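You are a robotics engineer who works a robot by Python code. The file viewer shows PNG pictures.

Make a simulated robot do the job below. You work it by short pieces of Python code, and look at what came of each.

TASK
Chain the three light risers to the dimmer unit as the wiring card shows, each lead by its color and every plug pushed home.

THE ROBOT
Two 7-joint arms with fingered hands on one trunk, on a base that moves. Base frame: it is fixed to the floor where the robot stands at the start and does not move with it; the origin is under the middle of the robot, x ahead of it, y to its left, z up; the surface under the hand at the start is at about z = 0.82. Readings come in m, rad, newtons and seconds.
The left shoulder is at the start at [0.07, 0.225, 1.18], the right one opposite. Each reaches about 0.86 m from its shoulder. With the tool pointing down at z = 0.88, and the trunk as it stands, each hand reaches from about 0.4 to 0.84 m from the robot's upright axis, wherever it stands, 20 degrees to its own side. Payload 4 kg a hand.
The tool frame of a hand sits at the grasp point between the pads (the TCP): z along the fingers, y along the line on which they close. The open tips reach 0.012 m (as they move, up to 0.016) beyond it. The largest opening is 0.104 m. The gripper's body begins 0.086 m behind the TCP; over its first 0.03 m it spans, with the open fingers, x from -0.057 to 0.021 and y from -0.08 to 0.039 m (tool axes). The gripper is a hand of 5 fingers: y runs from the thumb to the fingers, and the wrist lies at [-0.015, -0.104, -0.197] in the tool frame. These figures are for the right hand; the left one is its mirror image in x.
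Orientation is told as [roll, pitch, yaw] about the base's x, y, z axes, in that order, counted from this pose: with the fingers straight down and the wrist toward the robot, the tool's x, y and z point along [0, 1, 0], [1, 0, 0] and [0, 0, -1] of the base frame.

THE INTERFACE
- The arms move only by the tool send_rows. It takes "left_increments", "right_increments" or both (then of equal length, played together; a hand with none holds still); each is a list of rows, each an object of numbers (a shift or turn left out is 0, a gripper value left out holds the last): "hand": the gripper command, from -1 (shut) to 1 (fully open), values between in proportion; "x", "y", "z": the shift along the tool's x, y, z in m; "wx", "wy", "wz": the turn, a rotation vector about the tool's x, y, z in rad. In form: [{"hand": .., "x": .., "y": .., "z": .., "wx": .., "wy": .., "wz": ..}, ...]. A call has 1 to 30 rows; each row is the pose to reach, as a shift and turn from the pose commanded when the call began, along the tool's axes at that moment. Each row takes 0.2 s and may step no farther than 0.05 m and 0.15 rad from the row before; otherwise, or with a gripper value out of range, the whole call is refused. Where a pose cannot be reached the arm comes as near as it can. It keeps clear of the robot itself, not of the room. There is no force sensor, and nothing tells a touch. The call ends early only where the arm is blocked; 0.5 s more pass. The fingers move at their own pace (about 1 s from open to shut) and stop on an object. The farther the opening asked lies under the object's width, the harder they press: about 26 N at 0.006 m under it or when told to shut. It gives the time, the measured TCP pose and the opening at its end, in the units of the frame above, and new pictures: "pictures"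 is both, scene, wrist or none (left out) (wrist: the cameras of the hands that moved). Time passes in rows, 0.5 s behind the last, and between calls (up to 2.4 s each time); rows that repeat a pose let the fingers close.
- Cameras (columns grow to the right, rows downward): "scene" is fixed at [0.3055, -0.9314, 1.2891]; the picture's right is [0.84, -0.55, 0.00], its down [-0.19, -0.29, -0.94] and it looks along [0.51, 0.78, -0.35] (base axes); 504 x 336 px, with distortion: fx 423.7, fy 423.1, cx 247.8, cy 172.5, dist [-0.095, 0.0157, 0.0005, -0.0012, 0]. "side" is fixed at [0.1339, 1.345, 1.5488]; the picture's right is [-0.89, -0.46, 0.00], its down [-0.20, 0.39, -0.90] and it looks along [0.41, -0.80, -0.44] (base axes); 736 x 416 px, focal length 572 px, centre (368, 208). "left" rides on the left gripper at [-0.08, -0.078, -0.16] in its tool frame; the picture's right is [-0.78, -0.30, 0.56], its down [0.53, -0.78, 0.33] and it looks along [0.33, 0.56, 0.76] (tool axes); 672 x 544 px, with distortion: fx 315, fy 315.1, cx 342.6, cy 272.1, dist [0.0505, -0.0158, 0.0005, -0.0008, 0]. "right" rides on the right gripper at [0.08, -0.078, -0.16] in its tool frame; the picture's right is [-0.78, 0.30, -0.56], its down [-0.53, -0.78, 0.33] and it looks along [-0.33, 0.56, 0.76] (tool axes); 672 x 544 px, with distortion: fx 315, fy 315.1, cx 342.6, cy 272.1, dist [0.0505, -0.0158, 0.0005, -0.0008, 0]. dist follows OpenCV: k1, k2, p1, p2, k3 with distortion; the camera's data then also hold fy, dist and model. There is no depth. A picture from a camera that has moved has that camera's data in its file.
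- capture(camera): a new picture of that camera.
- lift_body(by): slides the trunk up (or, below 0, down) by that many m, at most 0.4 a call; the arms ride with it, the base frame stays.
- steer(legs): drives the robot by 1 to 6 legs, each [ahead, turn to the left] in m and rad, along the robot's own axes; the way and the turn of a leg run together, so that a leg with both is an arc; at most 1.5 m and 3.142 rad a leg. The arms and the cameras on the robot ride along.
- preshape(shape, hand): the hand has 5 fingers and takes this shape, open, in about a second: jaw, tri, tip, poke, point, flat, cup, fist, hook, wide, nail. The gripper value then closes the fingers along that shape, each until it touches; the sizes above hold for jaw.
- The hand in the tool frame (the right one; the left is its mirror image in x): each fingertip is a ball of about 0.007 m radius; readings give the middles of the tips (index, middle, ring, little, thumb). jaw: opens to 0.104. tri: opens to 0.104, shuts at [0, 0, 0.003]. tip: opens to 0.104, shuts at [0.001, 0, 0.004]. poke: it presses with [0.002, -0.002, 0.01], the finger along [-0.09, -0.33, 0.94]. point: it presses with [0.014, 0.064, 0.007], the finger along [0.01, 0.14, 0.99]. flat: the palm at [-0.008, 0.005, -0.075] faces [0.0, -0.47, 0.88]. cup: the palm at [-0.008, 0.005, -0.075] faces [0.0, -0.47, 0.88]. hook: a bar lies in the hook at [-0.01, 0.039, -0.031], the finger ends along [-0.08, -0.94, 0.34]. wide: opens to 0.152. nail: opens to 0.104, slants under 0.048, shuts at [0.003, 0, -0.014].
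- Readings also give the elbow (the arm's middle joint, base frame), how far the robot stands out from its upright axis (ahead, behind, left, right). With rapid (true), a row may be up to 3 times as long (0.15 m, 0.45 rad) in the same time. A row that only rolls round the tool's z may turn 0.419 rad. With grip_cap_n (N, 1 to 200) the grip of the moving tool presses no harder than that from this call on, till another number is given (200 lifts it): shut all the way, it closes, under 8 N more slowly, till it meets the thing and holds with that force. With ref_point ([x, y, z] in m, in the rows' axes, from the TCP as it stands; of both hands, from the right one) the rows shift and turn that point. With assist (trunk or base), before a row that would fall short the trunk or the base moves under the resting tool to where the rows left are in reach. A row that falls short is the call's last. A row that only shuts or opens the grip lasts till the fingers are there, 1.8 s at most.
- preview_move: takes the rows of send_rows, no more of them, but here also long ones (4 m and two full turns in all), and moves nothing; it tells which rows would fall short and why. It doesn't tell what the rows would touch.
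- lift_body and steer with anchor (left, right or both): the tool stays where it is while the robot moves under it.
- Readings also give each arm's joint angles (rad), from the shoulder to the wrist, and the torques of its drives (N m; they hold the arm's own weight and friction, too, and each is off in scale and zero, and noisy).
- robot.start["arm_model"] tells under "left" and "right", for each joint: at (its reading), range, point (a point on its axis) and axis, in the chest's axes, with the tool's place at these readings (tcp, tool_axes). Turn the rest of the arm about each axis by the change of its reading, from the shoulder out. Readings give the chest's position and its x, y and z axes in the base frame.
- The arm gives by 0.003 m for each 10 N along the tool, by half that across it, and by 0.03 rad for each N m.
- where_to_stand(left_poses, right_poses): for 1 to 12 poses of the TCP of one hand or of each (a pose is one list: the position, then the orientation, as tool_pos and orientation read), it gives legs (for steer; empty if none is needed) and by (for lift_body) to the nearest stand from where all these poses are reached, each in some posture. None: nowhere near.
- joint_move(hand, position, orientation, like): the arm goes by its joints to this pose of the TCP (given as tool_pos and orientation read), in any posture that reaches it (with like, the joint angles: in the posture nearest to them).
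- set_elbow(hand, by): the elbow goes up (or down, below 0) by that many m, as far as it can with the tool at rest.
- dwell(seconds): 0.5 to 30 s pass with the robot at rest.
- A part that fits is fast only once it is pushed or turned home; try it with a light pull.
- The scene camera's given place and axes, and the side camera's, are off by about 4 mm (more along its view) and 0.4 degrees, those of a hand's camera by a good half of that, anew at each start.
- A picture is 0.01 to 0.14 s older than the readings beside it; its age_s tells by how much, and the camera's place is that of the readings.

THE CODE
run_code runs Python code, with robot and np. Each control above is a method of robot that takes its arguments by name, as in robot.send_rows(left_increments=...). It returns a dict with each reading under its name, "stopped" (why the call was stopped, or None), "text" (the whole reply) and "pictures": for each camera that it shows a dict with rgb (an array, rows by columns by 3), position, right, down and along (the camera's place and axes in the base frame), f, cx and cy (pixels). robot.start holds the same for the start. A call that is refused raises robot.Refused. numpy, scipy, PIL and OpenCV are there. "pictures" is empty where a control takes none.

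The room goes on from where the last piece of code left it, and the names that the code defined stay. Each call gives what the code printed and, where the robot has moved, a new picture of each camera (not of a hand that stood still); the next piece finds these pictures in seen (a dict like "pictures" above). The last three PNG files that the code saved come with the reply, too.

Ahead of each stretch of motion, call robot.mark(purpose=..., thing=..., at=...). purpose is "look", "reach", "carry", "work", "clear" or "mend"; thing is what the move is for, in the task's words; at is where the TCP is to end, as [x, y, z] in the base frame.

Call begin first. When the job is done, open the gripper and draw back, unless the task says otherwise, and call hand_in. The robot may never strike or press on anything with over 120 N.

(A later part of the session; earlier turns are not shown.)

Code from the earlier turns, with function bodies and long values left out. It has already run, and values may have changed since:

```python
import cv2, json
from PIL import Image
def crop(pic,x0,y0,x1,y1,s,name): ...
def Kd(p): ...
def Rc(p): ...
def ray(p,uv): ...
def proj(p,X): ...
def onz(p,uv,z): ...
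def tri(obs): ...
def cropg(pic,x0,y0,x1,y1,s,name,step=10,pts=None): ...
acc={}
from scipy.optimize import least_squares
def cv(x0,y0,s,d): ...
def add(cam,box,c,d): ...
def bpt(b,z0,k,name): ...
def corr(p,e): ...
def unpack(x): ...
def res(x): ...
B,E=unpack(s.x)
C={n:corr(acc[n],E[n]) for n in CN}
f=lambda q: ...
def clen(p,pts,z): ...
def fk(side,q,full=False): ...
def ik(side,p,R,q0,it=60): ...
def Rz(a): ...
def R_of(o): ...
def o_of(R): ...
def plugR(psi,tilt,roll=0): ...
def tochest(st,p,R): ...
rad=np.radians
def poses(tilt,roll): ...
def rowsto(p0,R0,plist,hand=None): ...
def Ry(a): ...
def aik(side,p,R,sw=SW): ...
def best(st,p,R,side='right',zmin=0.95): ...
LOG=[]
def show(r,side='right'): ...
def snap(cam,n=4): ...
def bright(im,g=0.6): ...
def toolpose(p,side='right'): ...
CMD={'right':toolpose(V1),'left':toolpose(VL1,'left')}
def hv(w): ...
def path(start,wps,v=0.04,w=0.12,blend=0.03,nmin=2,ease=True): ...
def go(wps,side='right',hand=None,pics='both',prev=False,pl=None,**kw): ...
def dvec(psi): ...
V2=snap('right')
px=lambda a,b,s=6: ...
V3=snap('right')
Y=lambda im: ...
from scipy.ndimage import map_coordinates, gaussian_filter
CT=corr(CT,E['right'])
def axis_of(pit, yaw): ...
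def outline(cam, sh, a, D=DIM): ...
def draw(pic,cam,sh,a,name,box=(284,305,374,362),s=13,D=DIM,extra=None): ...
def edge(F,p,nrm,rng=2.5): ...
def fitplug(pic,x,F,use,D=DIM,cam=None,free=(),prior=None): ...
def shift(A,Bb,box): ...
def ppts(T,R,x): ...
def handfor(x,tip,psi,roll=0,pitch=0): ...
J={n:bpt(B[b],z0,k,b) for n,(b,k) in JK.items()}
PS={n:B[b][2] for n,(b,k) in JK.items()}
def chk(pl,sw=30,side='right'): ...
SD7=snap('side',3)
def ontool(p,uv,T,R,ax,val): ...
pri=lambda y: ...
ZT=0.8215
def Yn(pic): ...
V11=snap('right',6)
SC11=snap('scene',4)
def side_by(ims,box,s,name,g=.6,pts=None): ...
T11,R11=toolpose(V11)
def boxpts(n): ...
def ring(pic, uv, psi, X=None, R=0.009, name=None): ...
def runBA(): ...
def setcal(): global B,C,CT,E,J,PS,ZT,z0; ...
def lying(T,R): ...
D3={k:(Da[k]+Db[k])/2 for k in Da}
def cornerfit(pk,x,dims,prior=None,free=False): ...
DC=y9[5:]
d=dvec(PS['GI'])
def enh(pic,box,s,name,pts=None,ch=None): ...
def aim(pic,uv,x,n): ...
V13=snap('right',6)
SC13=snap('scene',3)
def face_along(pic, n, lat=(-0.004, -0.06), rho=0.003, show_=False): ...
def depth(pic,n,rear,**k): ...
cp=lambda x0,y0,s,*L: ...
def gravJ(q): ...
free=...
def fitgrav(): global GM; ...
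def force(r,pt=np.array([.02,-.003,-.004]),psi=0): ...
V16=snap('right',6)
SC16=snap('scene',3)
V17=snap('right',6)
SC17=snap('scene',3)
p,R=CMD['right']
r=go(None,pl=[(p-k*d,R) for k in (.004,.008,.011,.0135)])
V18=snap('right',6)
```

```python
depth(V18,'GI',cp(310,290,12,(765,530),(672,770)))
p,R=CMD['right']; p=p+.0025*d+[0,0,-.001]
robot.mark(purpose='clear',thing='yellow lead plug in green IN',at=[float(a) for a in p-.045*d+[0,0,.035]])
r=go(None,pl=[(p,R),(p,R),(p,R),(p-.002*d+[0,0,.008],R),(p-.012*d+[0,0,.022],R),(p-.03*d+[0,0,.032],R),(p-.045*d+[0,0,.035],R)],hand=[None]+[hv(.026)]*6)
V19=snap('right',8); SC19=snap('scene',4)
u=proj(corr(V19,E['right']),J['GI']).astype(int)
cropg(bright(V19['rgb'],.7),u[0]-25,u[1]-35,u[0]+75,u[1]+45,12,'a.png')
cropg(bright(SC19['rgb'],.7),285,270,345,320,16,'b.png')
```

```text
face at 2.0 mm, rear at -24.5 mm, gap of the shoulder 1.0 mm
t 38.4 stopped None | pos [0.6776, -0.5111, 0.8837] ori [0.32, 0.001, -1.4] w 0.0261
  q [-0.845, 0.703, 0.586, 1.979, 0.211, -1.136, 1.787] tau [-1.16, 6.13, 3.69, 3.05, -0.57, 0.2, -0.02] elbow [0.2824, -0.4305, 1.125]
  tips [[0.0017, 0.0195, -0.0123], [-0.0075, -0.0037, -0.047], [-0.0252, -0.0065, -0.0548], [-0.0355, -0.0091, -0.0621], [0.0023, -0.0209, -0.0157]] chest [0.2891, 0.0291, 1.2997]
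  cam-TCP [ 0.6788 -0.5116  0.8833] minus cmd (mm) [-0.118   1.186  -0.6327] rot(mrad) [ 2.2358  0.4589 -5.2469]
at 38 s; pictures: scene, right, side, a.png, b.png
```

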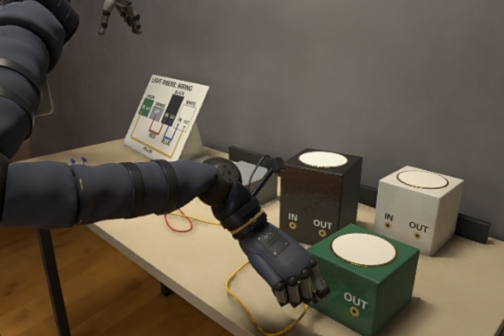

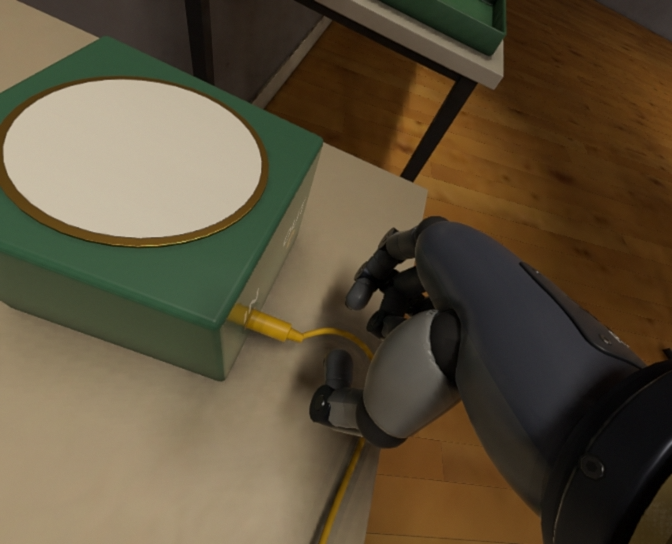

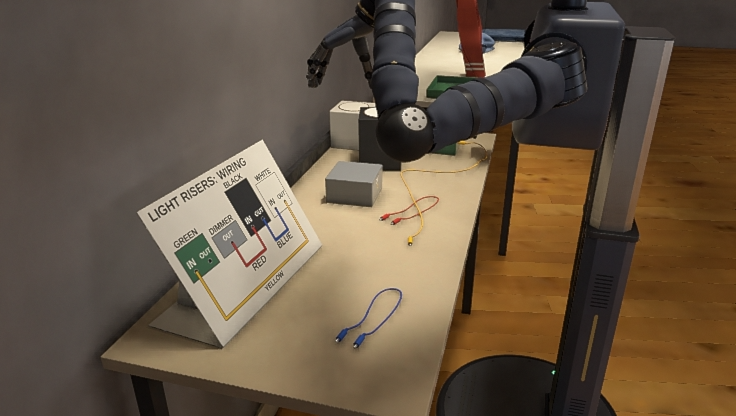

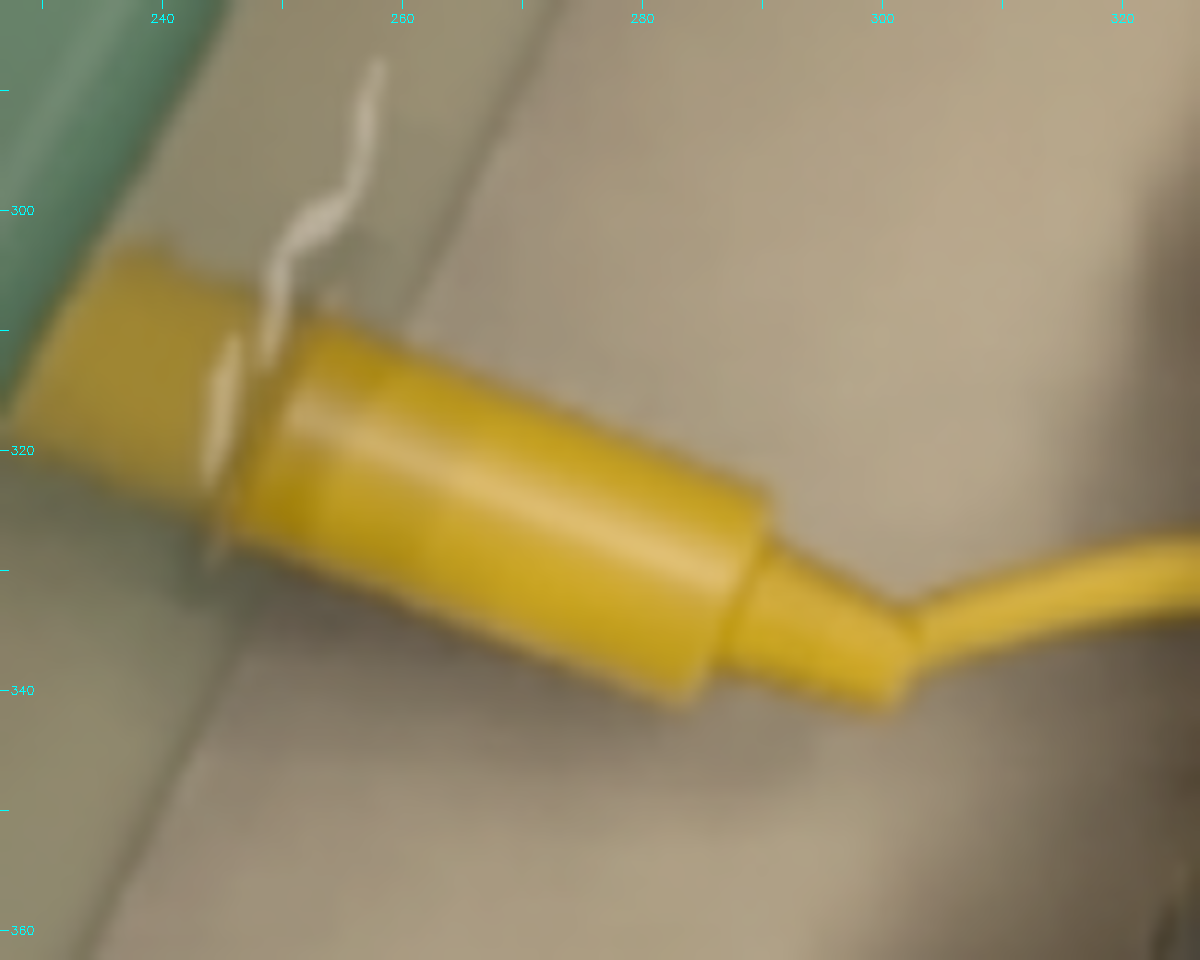

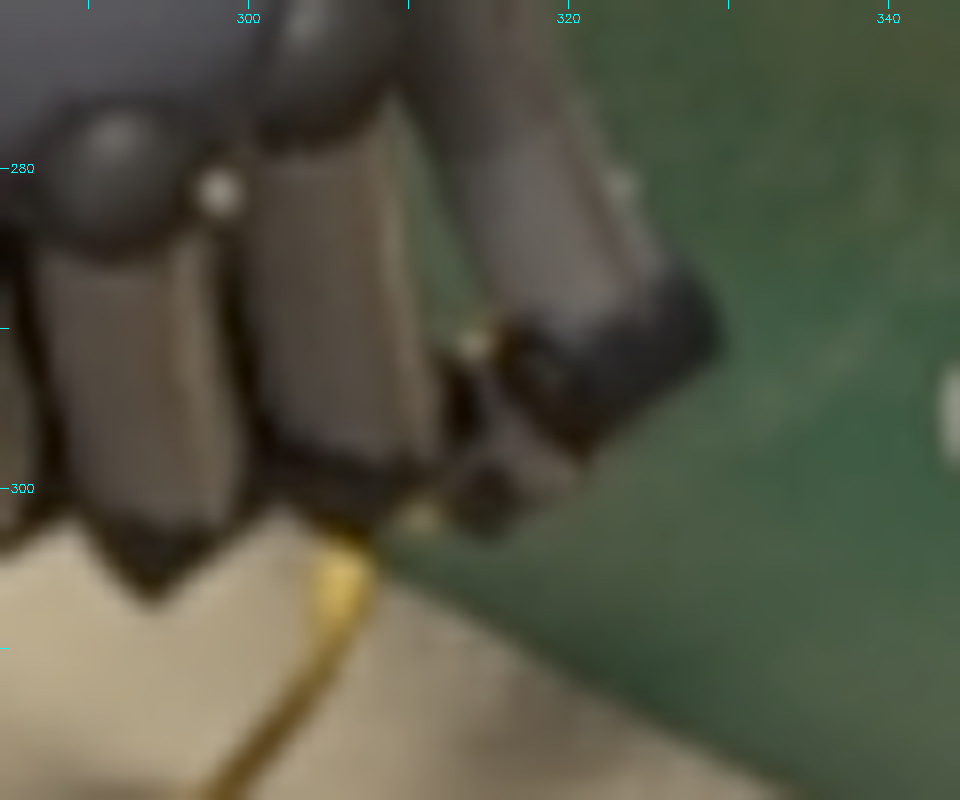

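```python
for n,q in dict(thumbIP=((853-648),340),k1=(1090-648,245),k2=(1160-648,258),k3=(1230-648,264)).items():
    uv=(430+q[0]/18-.5,148+q[1]/18-.5)
    for yy in ((-.04,-.045) if n=='thumbIP' else (0,.01,.03)):
        X=ontool(C['side'],uv,T11,R11,1,yy); print(n,X,[round(float(-(X[2]*np.cos(t)-X[0]*np.sin(t))),4) for t in np.radians([20,25,30])])
SD9=LOG[7][2]['pictures']['side']; SD8=LOG[6][2]['pictures']['side']
side_by([SD8,SD7],(432,140,476,180),14,'a.png',g=.6)
SD19=snap('side',4)
cropg(SD19['rgb'],370,135,500,255,8,'b.png')
cropg(bright(V19['rgb'],.5),340,260,440,350,10,'c.png')
```

```text
thumbIP [-0.0076 -0.04   -0.0154] [0.0119, 0.0107, 0.0095]
thumbIP [-0.0092 -0.045  -0.0184] [0.0141, 0.0128, 0.0113]
k1 [-0.0287  0.     -0.0344] [0.0226, 0.0191, 0.0155]
k1 [-0.0257  0.01   -0.0288] [0.0182, 0.0152, 0.012]
k1 [-0.0198  0.03   -0.0174] [0.0095, 0.0074, 0.0051]
k2 [-0.0416  0.     -0.0397] [0.023, 0.0184, 0.0136]
k2 [-0.0387  0.01   -0.034 ] [0.0187, 0.0145, 0.0101]
k2 [-0.033   0.03   -0.0227] [0.01, 0.0066, 0.0032]
k3 [-0.0539  0.     -0.0461] [0.0249, 0.019, 0.013]
k3 [-0.0511  0.01   -0.0404] [0.0205, 0.0151, 0.0095]
k3 [-0.0454  0.03   -0.0292] [0.0119, 0.0073, 0.0026]
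Traceback (most recent call last):
  File "code45", line 6, in <module>
    SD9=LOG[7][2]['pictures']['side']; SD8=LOG[6][2]['pictures']['side']
        ~~~~~~~~~~~~~~~~~~~~~^^^^^^^^
KeyError: 'side'
at 38 s; pictures: none, as the robot has not moved
```

```python
SD19=snap('side',4)
cropg(SD19['rgb'],370,135,500,255,8,'b.png')
TILT=rad(24)
V3c=corr(V3,E['right']); V2c=corr(V2,E['right'])
tipY1=onz(V2c,(252+417/6-.5,290+103/6-.5),ZT+.006); print(tipY1,onz(V3c,(317.3,271.5),ZT+.006),onz(C['side'],(395+215/14-.5,200+625/14-.5),ZT+.006))
psi=rad(112)
MID=np.array([.0027,-.0008,-.0147])
def grasp(tip,psi,back=.0095+.018,h=.004):
    Rg=plugR(psi,TILT); pin=np.array(tip)-back*dvec(psi); pin[2]=ZT+h; return pin-Rg@MID,Rg
gp,Rg=grasp(tipY1,psi); print(gp)
hov=(gp+[0,0,.04],Rg)
p,R=CMD['right']
wps=[(np.array([0.675,-0.39,0.895]),plugR(rad(35),TILT)),(np.array([0.71,-0.16,0.89]),plugR(rad(70),TILT)),(gp+[.02,-.06,.07],plugR(rad(106),TILT)),hov]
pl=go(wps,prev=True,blend=.06,v=.045); chk(pl,40)
```

```text
[0.611  0.1911 0.8268] [0.6113 0.1896 0.8268] [0.6132 0.1879 0.8268]
[0.6207 0.1692 0.8102]
19 rows
every row is in reach
right fingertips at the last pose, as now bent (base frame): [[0.639, 0.174, 0.864], [0.626, 0.144, 0.891], [0.63, 0.125, 0.892], [0.633, 0.112, 0.893], [0.601, 0.158, 0.866]]
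[ 0.679 -0.502  0.885] W [ 0.58 -0.42  1.07] (-60, 95) El [ 0.29 -0.31  1.02] [-0.49  0.29  0.78  2.    0.12 -1.21  1.17]
[ 0.676 -0.415  0.892] W [ 0.55 -0.37  1.07] (-60, 90) El [ 0.26 -0.27  1.02] [-0.58  0.15  0.75  2.17  0.28 -1.07  0.93]
[ 0.69  -0.294  0.893] W [ 0.55 -0.3   1.07] (0, 105) El [ 0.24 -0.28  1.03] [-0.64  0.17  0.49  2.29  0.29 -1.01  0.84]
[ 0.704 -0.164  0.89 ] W [ 0.57 -0.22  1.06] (-5, 125) El [ 0.29 -0.34  1.04] [-0.56  0.42  0.08  2.32  0.16 -1.    0.98]
[ 0.678 -0.037  0.886] W [ 0.57 -0.12  1.06] (-20, 115) El [ 0.38 -0.37  1.04] [-0.28  0.64 -0.49  2.31 -0.01 -1.06  1.24]
[0.645 0.09  0.878] W [ 0.57 -0.03  1.05] (-30, 115) El [ 0.5  -0.33  1.02] [ 0.19  0.58 -1.06  2.18 -0.03 -1.13  1.36]
[0.621 0.169 0.85 ] W [0.56 0.04 1.02] (-35, 120) El [ 0.54 -0.27  1.01] [ 0.37  0.42 -1.3   1.98 -0.03 -1.08  1.4 ]
[0.621 0.169 0.85 ] W [0.56 0.04 1.02] (-35, 120) El [ 0.54 -0.27  1.01] [ 0.37  0.42 -1.3   1.98 -0.03 -1.08  1.4 ]
at 38 s; pictures: scene, side, b.png
```

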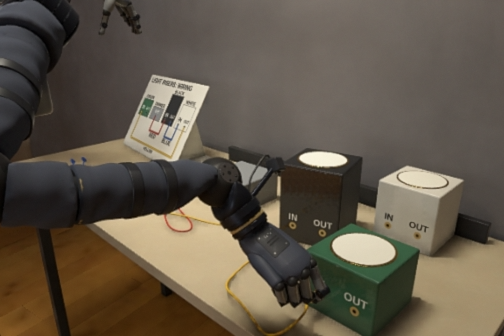

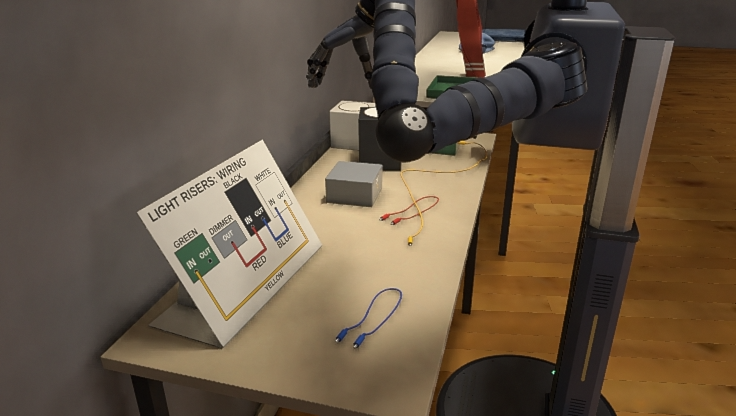

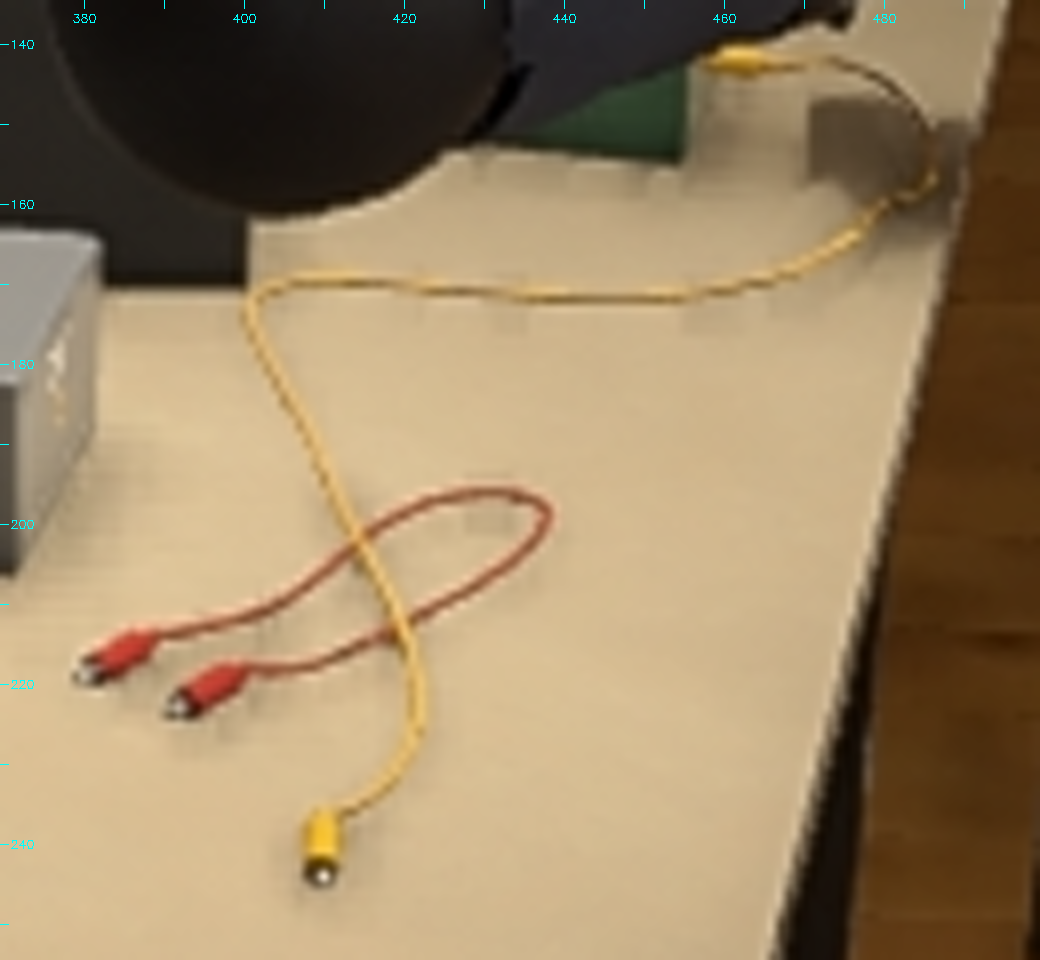

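```python
hov=(gp+[0,0,.03],Rg); wps[-1]=hov
robot.mark(purpose='reach',thing='second plug of the yellow lead',at=[float(a) for a in gp])
r=go(wps,blend=.06,v=.045)
free.append((np.array(r['right_joint angles']),np.array(r['right_joint torques'])))
V20=snap('right',6); T,R=toolpose(V20)
def initx(T,R,tip,psi):
    a=R.T@dvec(psi); return np.r_[R.T@(np.array(tip)-D3['Lt']*dvec(psi)-T),np.arctan2(a[2],a[0]),np.arcsin(a[1])]
x=initx(T,R,tipY1,psi)
x20,_,M=fitplug(V20,x,Y(V20['rgb'].astype(float)),dict(top=range(9),bot=range(5),front=range(6),btop=range(4),tip=[0]),D=D3,prior=lying(T,R))
draw(V20,CT,x20[:3],axis_of(*x20[3:]),'a.png',box=(280,305,370,362),D=D3,extra=M)
PP=ppts(T,R,x20); print(PP[0],np.degrees(np.arctan2(*(PP[0]-PP[2])[1::-1])))
cropg(bright(seen['scene']['rgb'],.7),285,270,345,320,16,'b.png')
```

```text
t 42.6 stopped None | pos [0.6181, 0.1695, 0.8409] ori [0.415, 0.002, 0.384] w 0.0261
  q [-0.016, 0.23, -0.887, 1.957, -0.065, -1.04, 0.923] tau [3.64, -1.93, 0.33, 5.39, -0.14, 0.78, 0.01] elbow [0.4229, -0.2322, 0.9767]
  tips [[0.0017, 0.0195, -0.0123], [-0.0075, -0.0037, -0.047], [-0.0252, -0.0065, -0.0548], [-0.0355, -0.0091, -0.0621], [0.0023, -0.0209, -0.0157]] chest [0.289, 0.0301, 1.3005]
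  cam-TCP [0.6178 0.169  0.8403] minus cmd (mm) [-2.9515 -0.1383  0.0405] rot(mrad) [-5.3444  0.0947  1.2975]
sh(mm) [ 6.5224  1.4853 17.6216] pit,yaw [23.672 -0.36 ] sd [0.0545 0.0542 0.0935] [0.2865 0.2436] rms 0.43 {}
   tip(mm) [15.1481  1.4261 21.4029]
[0.6106 0.1905 0.8268] 112.43394492745114
at 43 s; pictures: scene, right, side, a.png, b.png
```

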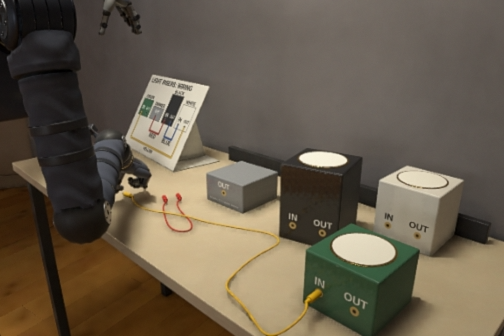

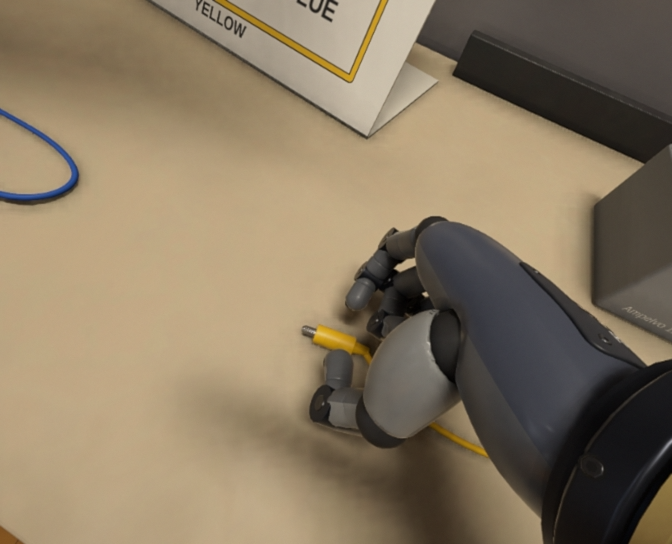

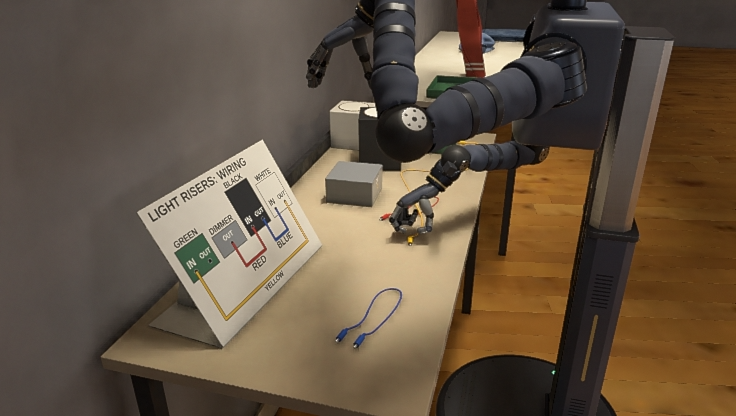

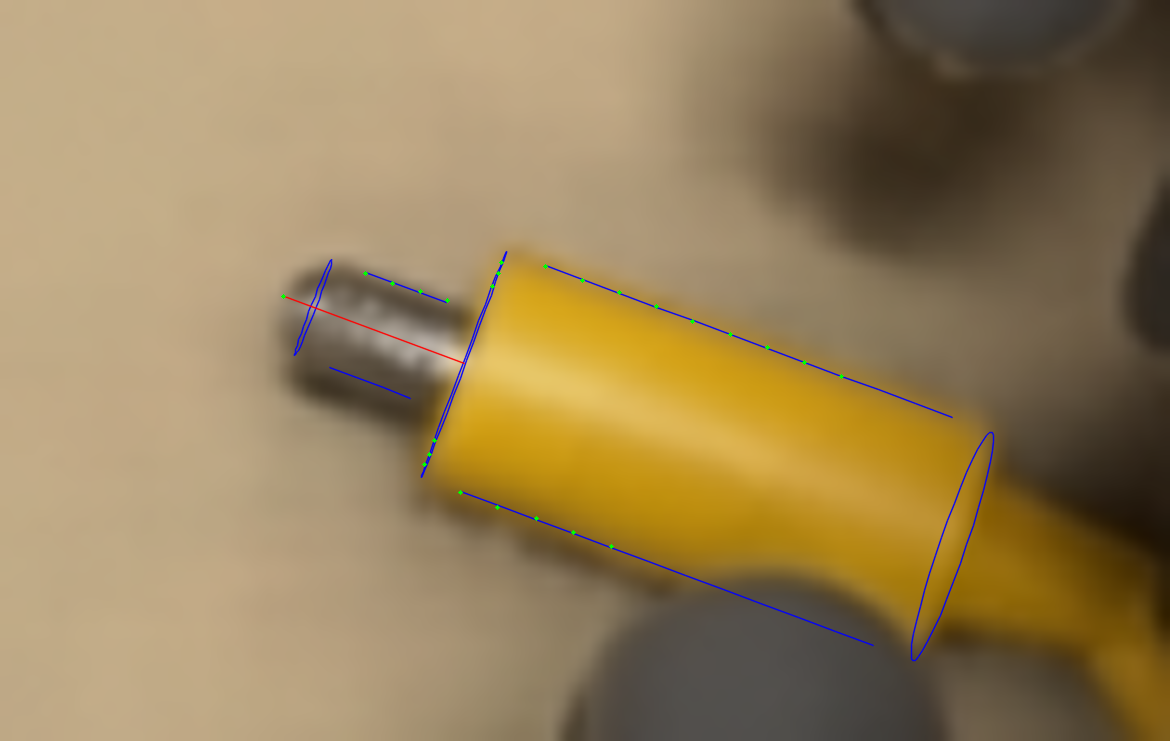

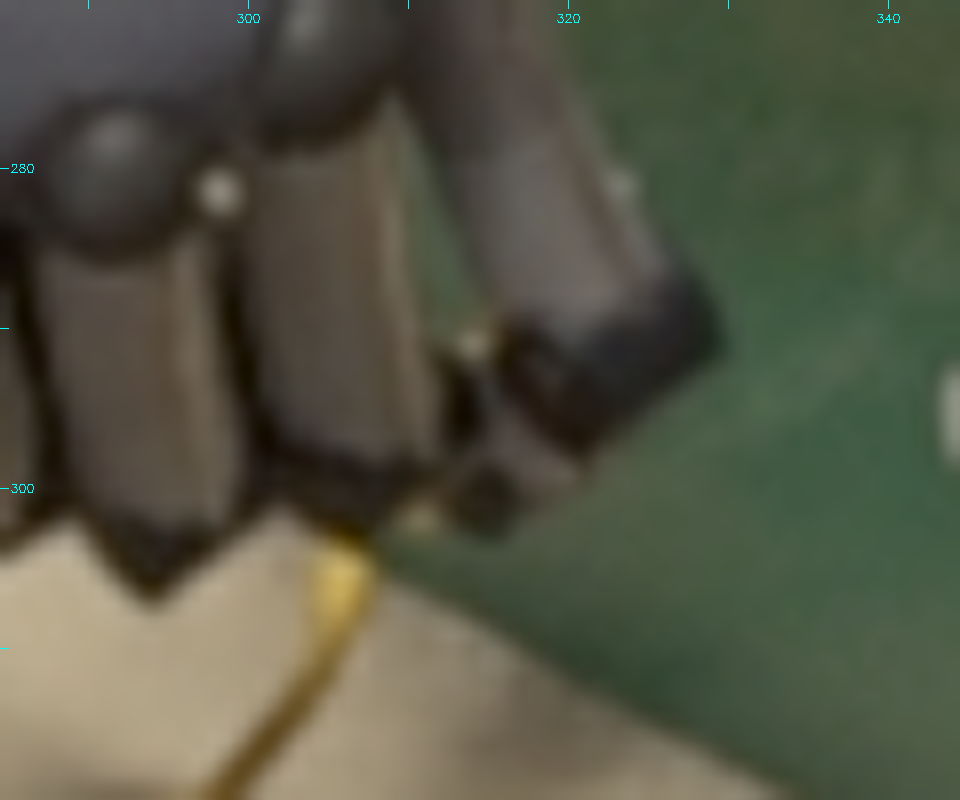

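```python
def pick(tip,psi,pic,back=.0095+.018,lift=.03):
    T,R=toolpose(pic); off=T-CMD['right'][0]; off[2]=0
    gp,Rg=grasp(tip,psi,back,h=.0032); gp=gp-off; p0=CMD['right'][0]; h=p0[2]-gp[2]
    pl=[(gp+[0,0,h*k],Rg) for k in (.68,.36,.13,0)]
    r=go(None,pl=pl+[(gp,Rg)],hand=[None]*4+[-1],grip_cap_n=5); print(force(r))
    Va=snap('right',4)
    return Va,gp,Rg
Va,gp,Rg=pick(PP[0],rad(112.4),V20)
robot.mark(purpose='carry',thing='second plug of the yellow lead to white OUT',at=[float(a) for a in J['WO']-.03*dvec(PS['WO'])])
r=go(None,pl=[(gp,Rg)]+[(gp+[0,0,k],Rg) for k in (.004,.011,.019,.027,.034)])
V21=snap('right',8); SD21=snap('side',6)
cropg(bright(Va['rgb'],.5),292,298,376,353,14,'a.png')
cropg(bright(V21['rgb'],.5),292,302,376,357,14,'b.png')
side_by([SD19,SD21],(397,218,425,252),20,'c.png',g=.8)
```

```text
t 44.5 stopped None | pos [0.6219, 0.1683, 0.8141] ori [0.416, 0.001, 0.395] w 0.0143
  q [-0.005, 0.243, -0.897, 1.868, -0.059, -0.946, 0.935] tau [3.19, -1.77, 0.46, 3.89, -0.25, 0.35, -0.06] elbow [0.4291, -0.2364, 0.9771]
  tips [[0.0032, 0.0126, -0.0141], [-0.0075, -0.0037, -0.047], [-0.0252, -0.0065, -0.0548], [-0.0355, -0.0091, -0.0621], [0.0029, -0.0157, -0.0154]] chest [0.2885, 0.03, 1.3001]
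  cam-TCP [0.6217 0.1696 0.813 ] minus cmd (mm) [-1.6987  0.8997  3.5567] rot(mrad) [-4.1439 -1.1453  2.0435]
(array([ 1. ,  1.4, -4. ]), array([-0.47,  0.06,  0.22, -0.02,  0.01,  0.01,  0.04]))
t 46.0 stopped None | pos [0.6227, 0.1691, 0.8446] ori [0.414, -0.002, 0.393] w 0.0079
  q [0.005, 0.237, -0.888, 1.96, -0.044, -1.047, 0.922] tau [4.89, -2.46, 0.73, 5.01, -0.09, 0.61, -0.08] elbow [0.4284, -0.2354, 0.975]
  tips [[0.004, 0.0094, -0.0137], [-0.0083, -0.0036, -0.0534], [-0.0246, -0.0079, -0.0616], [-0.0354, -0.0077, -0.0677], [0.003, -0.0143, -0.0168]] chest [0.2888, 0.0299, 1.3001]
  cam-TCP [0.6228 0.1695 0.8449] minus cmd (mm) [-0.6155  0.7165  1.4975] rot(mrad) [-4.3472 -0.4149  1.4232]
at 46 s; pictures: scene, right, side, a.png, b.png, c.png
```

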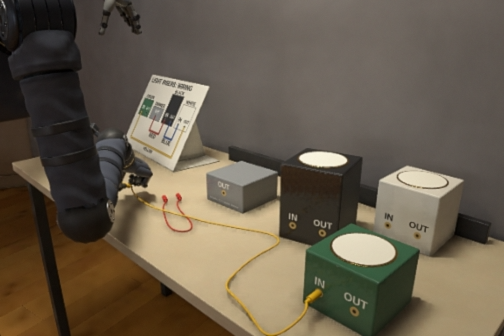

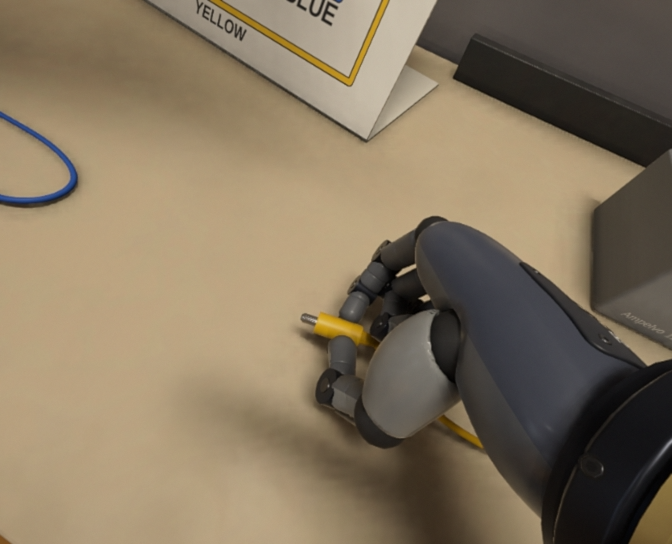

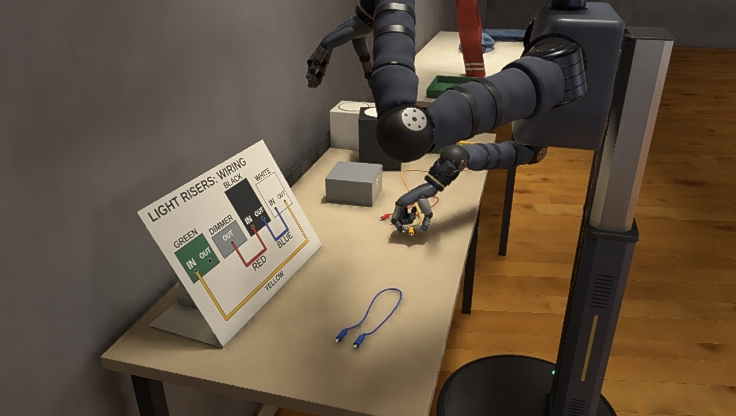

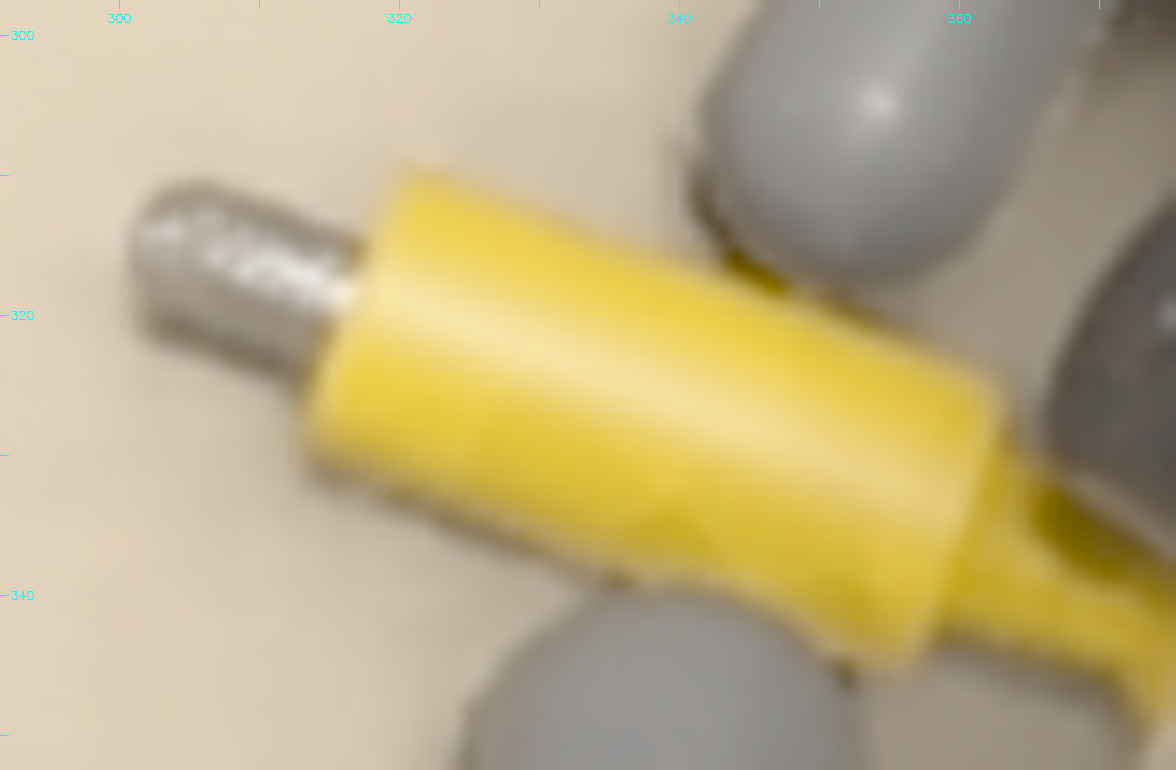

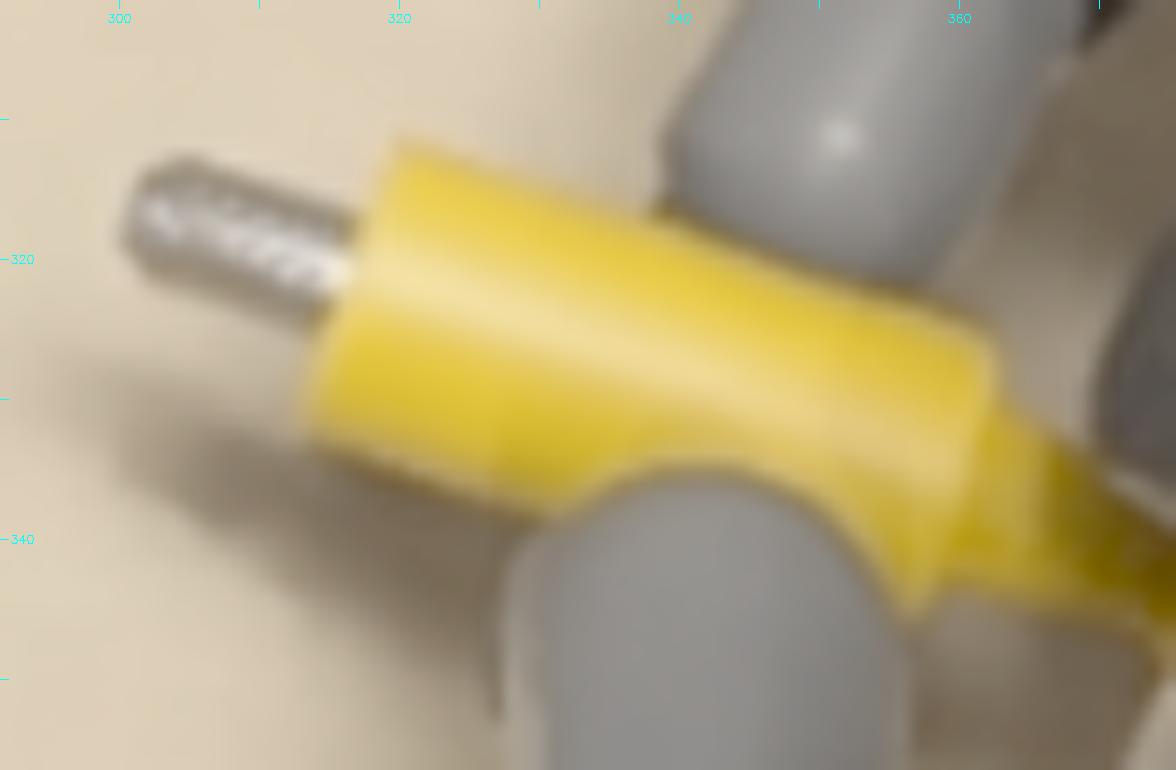

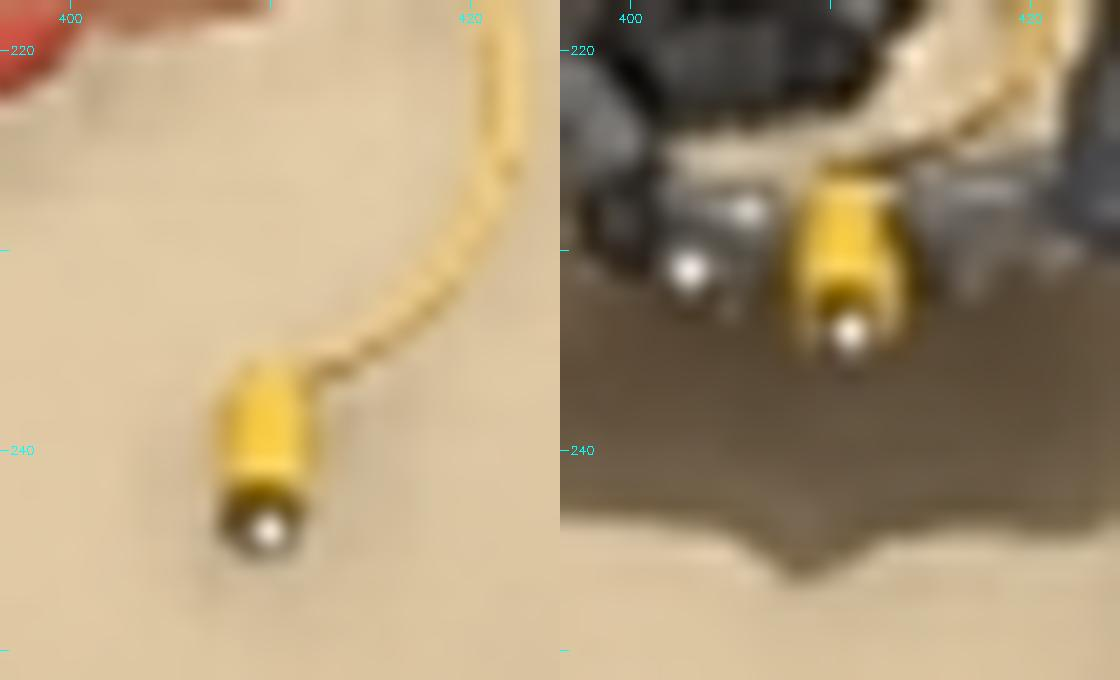

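```python
Ta,Ra=toolpose(Va); T,R=toolpose(V21)
xa,_,M=fitplug(Va,initx(Ta,Ra,PP[0],rad(112.4)),Y(Va['rgb'].astype(float)),dict(top=[0,1,2,3,4,5,10,11],bot=range(6),front=range(6),rear=range(4),btop=range(4),tip=[0]),D=D3)
print('lying z',ppts(Ta,Ra,xa)[:,2])
xb,_,M=fitplug(V21,xa+[0,-.0015,0,0,0],Y(V21['rgb'].astype(float)),dict(top=[0,1,2,3,4,11],bot=range(4),front=range(6),rear=range(4),btop=range(4),bbot=range(4),tip=[0]),D=D3)
draw(V21,CT,xb[:3],axis_of(*xb[3:]),'a.png',box=(288,300,378,357),D=D3,extra=M)
print('side shift predicted',proj(C['side'],ppts(T,R,xb))-proj(C['side'],PP))
PK=lambda x0,y0,s,**k:{a:np.array(v) for a,v in cv(x0,y0,s,k).items()}
xc=cornerfit(PK(292,302,14,FT=(400,138),FB=(297,435),RT=(1003,335),RB=(915,630),tip=(122,203)),xb,DC,prior=lambda y:[(y[3]-rad(24))/rad(1.5)])
print('side shift predicted',proj(C['side'],ppts(T,R,xc))-proj(C['side'],PP))
```

```text
sh(mm) [18.806  -1.6411 -6.5502] pit,yaw [22.5785 -0.6329] sd [0.19   0.1907 0.3747] [0.9738 0.4779] rms 0.7 {}
   tip(mm) [27.5019 -1.7451 -2.9343]
lying z [0.8268 0.8266 0.826  0.8258]
sh(mm) [18.5438 -3.1633 -6.8275] pit,yaw [23.2807 -2.405 ] sd [0.2466 0.2938 0.6073] [1.0623 0.5483] rms 1.59 {}
   tip(mm) [27.1876 -3.5586 -3.1083]
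side shift predicted [[  0.492  -11.1953]
 [  0.3263 -11.1262]
 [ -0.1089 -10.9429]
 [ -0.2759 -10.8719]]
sh [19.0545 -3.9492 -8.1969] pit,yaw [23.8261 -2.7514] dims [] tip [27.6601 -4.4013 -4.3967] rms 0.79 sd [0.427  0.4622 0.936 ]
side shift predicted [[  0.8473 -11.6815]
 [  0.6575 -11.6422]
 [  0.1589 -11.5377]
 [ -0.0323 -11.4972]]
at 46 s; pictures: a.png
```

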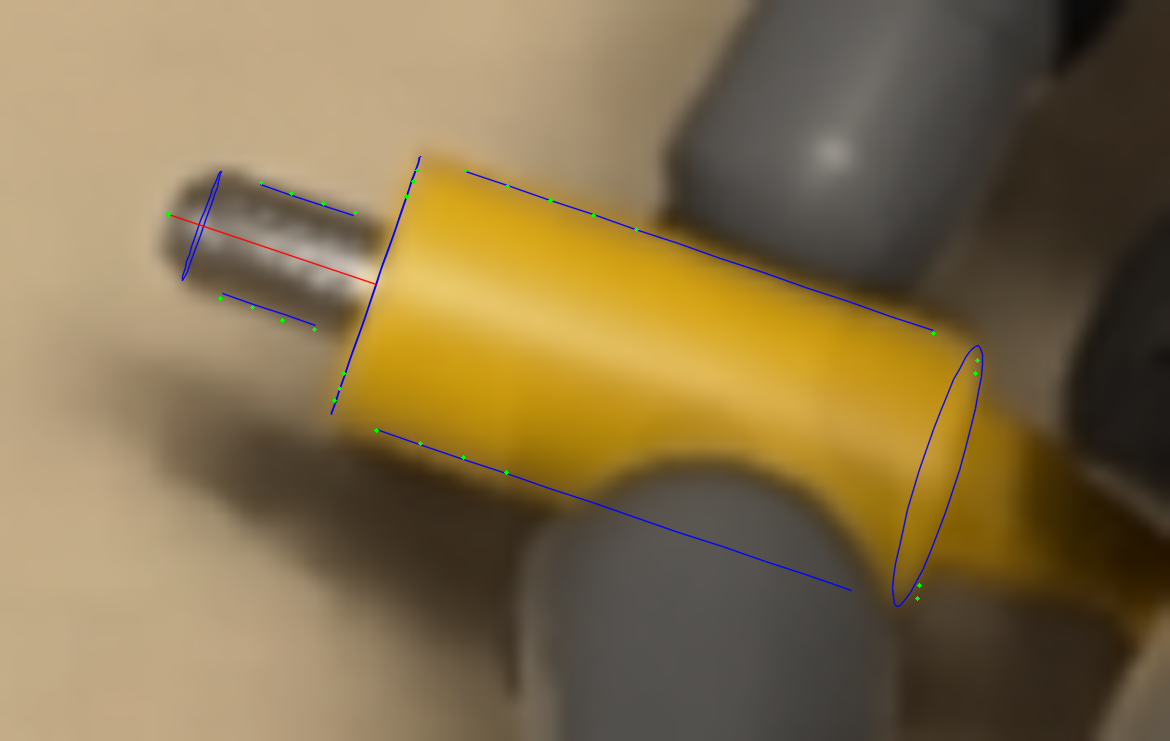

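```python
def track(A,Bp,Xs,win=11):
    a=A['rgb'].astype(np.float32).mean(2); b=Bp['rgb'].astype(np.float32).mean(2); Ac=corr(A,E['right']); Bc=corr(Bp,E['right']); out=[]
    for X in Xs:
        ua=proj(Ac,X); g=np.mgrid[-win:win+1,-win:win+1][::-1].reshape(2,-1).T+ua
        K,dd=Kd(Ac); n=cv2.undistortPoints(g[:,None],K,dd)[:,0]; v=np.c_[n,np.ones(len(n))]@Rc(Ac); Xp=Ac['position']+v*((X[2]-Ac['position'][2])/v[:,2])[:,None]
        ub=proj(Bc,Xp); ta=map_coordinates(a,g.T[::-1],order=1); w=np.exp(-((g-ua)**2).sum(1)/(2*(win*.5)**2))
        def rs(y): return w*(map_coordinates(b,(ub+y[:2]).T[::-1],order=1)*y[2]+y[3]-ta)
        s=least_squares(rs,[0.1,0.1,1,0],diff_step=None,x_scale=[1,1,.1,10]); out.append(proj(Bc,X)+s.x[:2])
    return np.array(out)
Vac=corr(Va,E['right'])
cropg(Va['rgb'],0,0,672,300,1.7,'a.png',20)
def corners_on_table(pic,uvs): return np.array([onz(corr(pic,E['right']),u,ZT) for u in uvs])
print(Va['position'],V21['position'])
```

```text
[0.5464 0.1479 0.9917] [0.5476 0.1478 1.0237]
at 46 s; pictures: a.png
```

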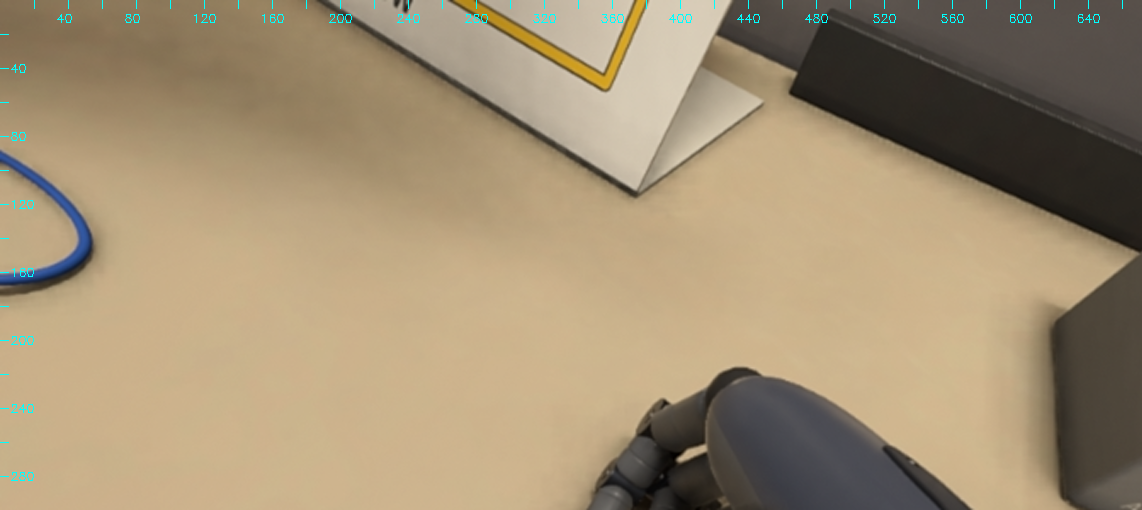

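```python
Xs=corners_on_table(Va,[(374,113),(448,60),(465,54),(620,190),(625,293),(50,146)])
Xs[-1]=onz(Vac,(50,146),ZT+.002)
for Vb in (V20,V21):
    U=track(Va,Vb,Xs); Vbc=corr(Vb,E['right'])
    s=least_squares(lambda e:np.r_[((proj(corr(Vbc,e),Xs)-U)/.15).ravel(),e/np.array([.001]*3+[.003]*3)],np.zeros(6),x_scale=.001)
    Vn=corr(Vb,s.x); print((toolpose(Vn)[0]-toolpose(Vb)[0])*1000,toolpose(Vn)[0]-Ta,(s.fun[:12]*.15).round(2))
```

```text
[ 0.2789 -0.1398  0.08  ] [-0.0037 -0.0007  0.0274] [-0.09 -0.31 -0.15 -0.14  0.05  0.15 -0.08  0.13  0.1   0.07  0.08  0.06]
[-0.4681  0.6534  0.3075] [0.0006 0.0005 0.0322] [-0.36  1.19 -0.71  0.71  0.57 -1.24 -0.12 -0.08  0.32 -0.02  0.12 -0.52]
at 46 s; pictures: none, as the robot has not moved
```

```python
HS=np.array([[.003,.012,-.014,.008],[.004,.028,-.022,.009],[.005,.042,-.042,.01],[.006,.034,-.064,.01],[.008,.026,-.086,.012],
[-.012,.032,-.034,.01],[-.01,.006,-.032,.009],[-.012,.028,-.08,.012],[-.031,.032,-.04,.01],[-.028,.006,-.04,.009],[-.031,.026,-.082,.012],
[-.048,.028,-.055,.01],[-.043,.006,-.05,.009],[-.047,.022,-.09,.012],[.003,-.016,-.015,.009],[.003,-.042,-.024,.011],[.003,-.05,-.056,.013],[0,-.045,-.09,.024],
[-.035,0,-.105,.023],[-.002,0,-.108,.023],[-.035,-.03,-.122,.023],[-.015,-.062,-.141,.038],[-.015,-.104,-.197,.038],[.084,-.084,-.169,.02],[.05,-.082,-.165,.007]])
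def overlay(pic,cam,T,R,box,s,name):
    x0,y0,x1,y1=box; c=cv2.resize(bright(pic['rgb'],.6)[y0:y1,x0:x1],None,fx=s,fy=s,interpolation=cv2.INTER_CUBIC).copy()
    for h in HS:
        X=T+R@h[:3]; u=(proj(cam,X)-[x0-.5,y0-.5])*s; rr=h[3]*cam['f']/((X-cam['position'])@cam['along'])*s
        cv2.circle(c,(int(u[0]),int(u[1])),int(rr),(0,255,0),1,cv2.LINE_AA)
    Image.fromarray(c).save(name)
overlay(SD21,C['side'],*toolpose(V21),(380,135,485,245),9,'a.png')
overlay(SC11,C['scene'],*toolpose(V11),(170,135,290,275),7,'b.png')
overlay(SC13,C['scene'],*toolpose(V13),(210,160,350,325),6,'c.png')
```

```text
at 46 s; pictures: a.png, b.png, c.png
```

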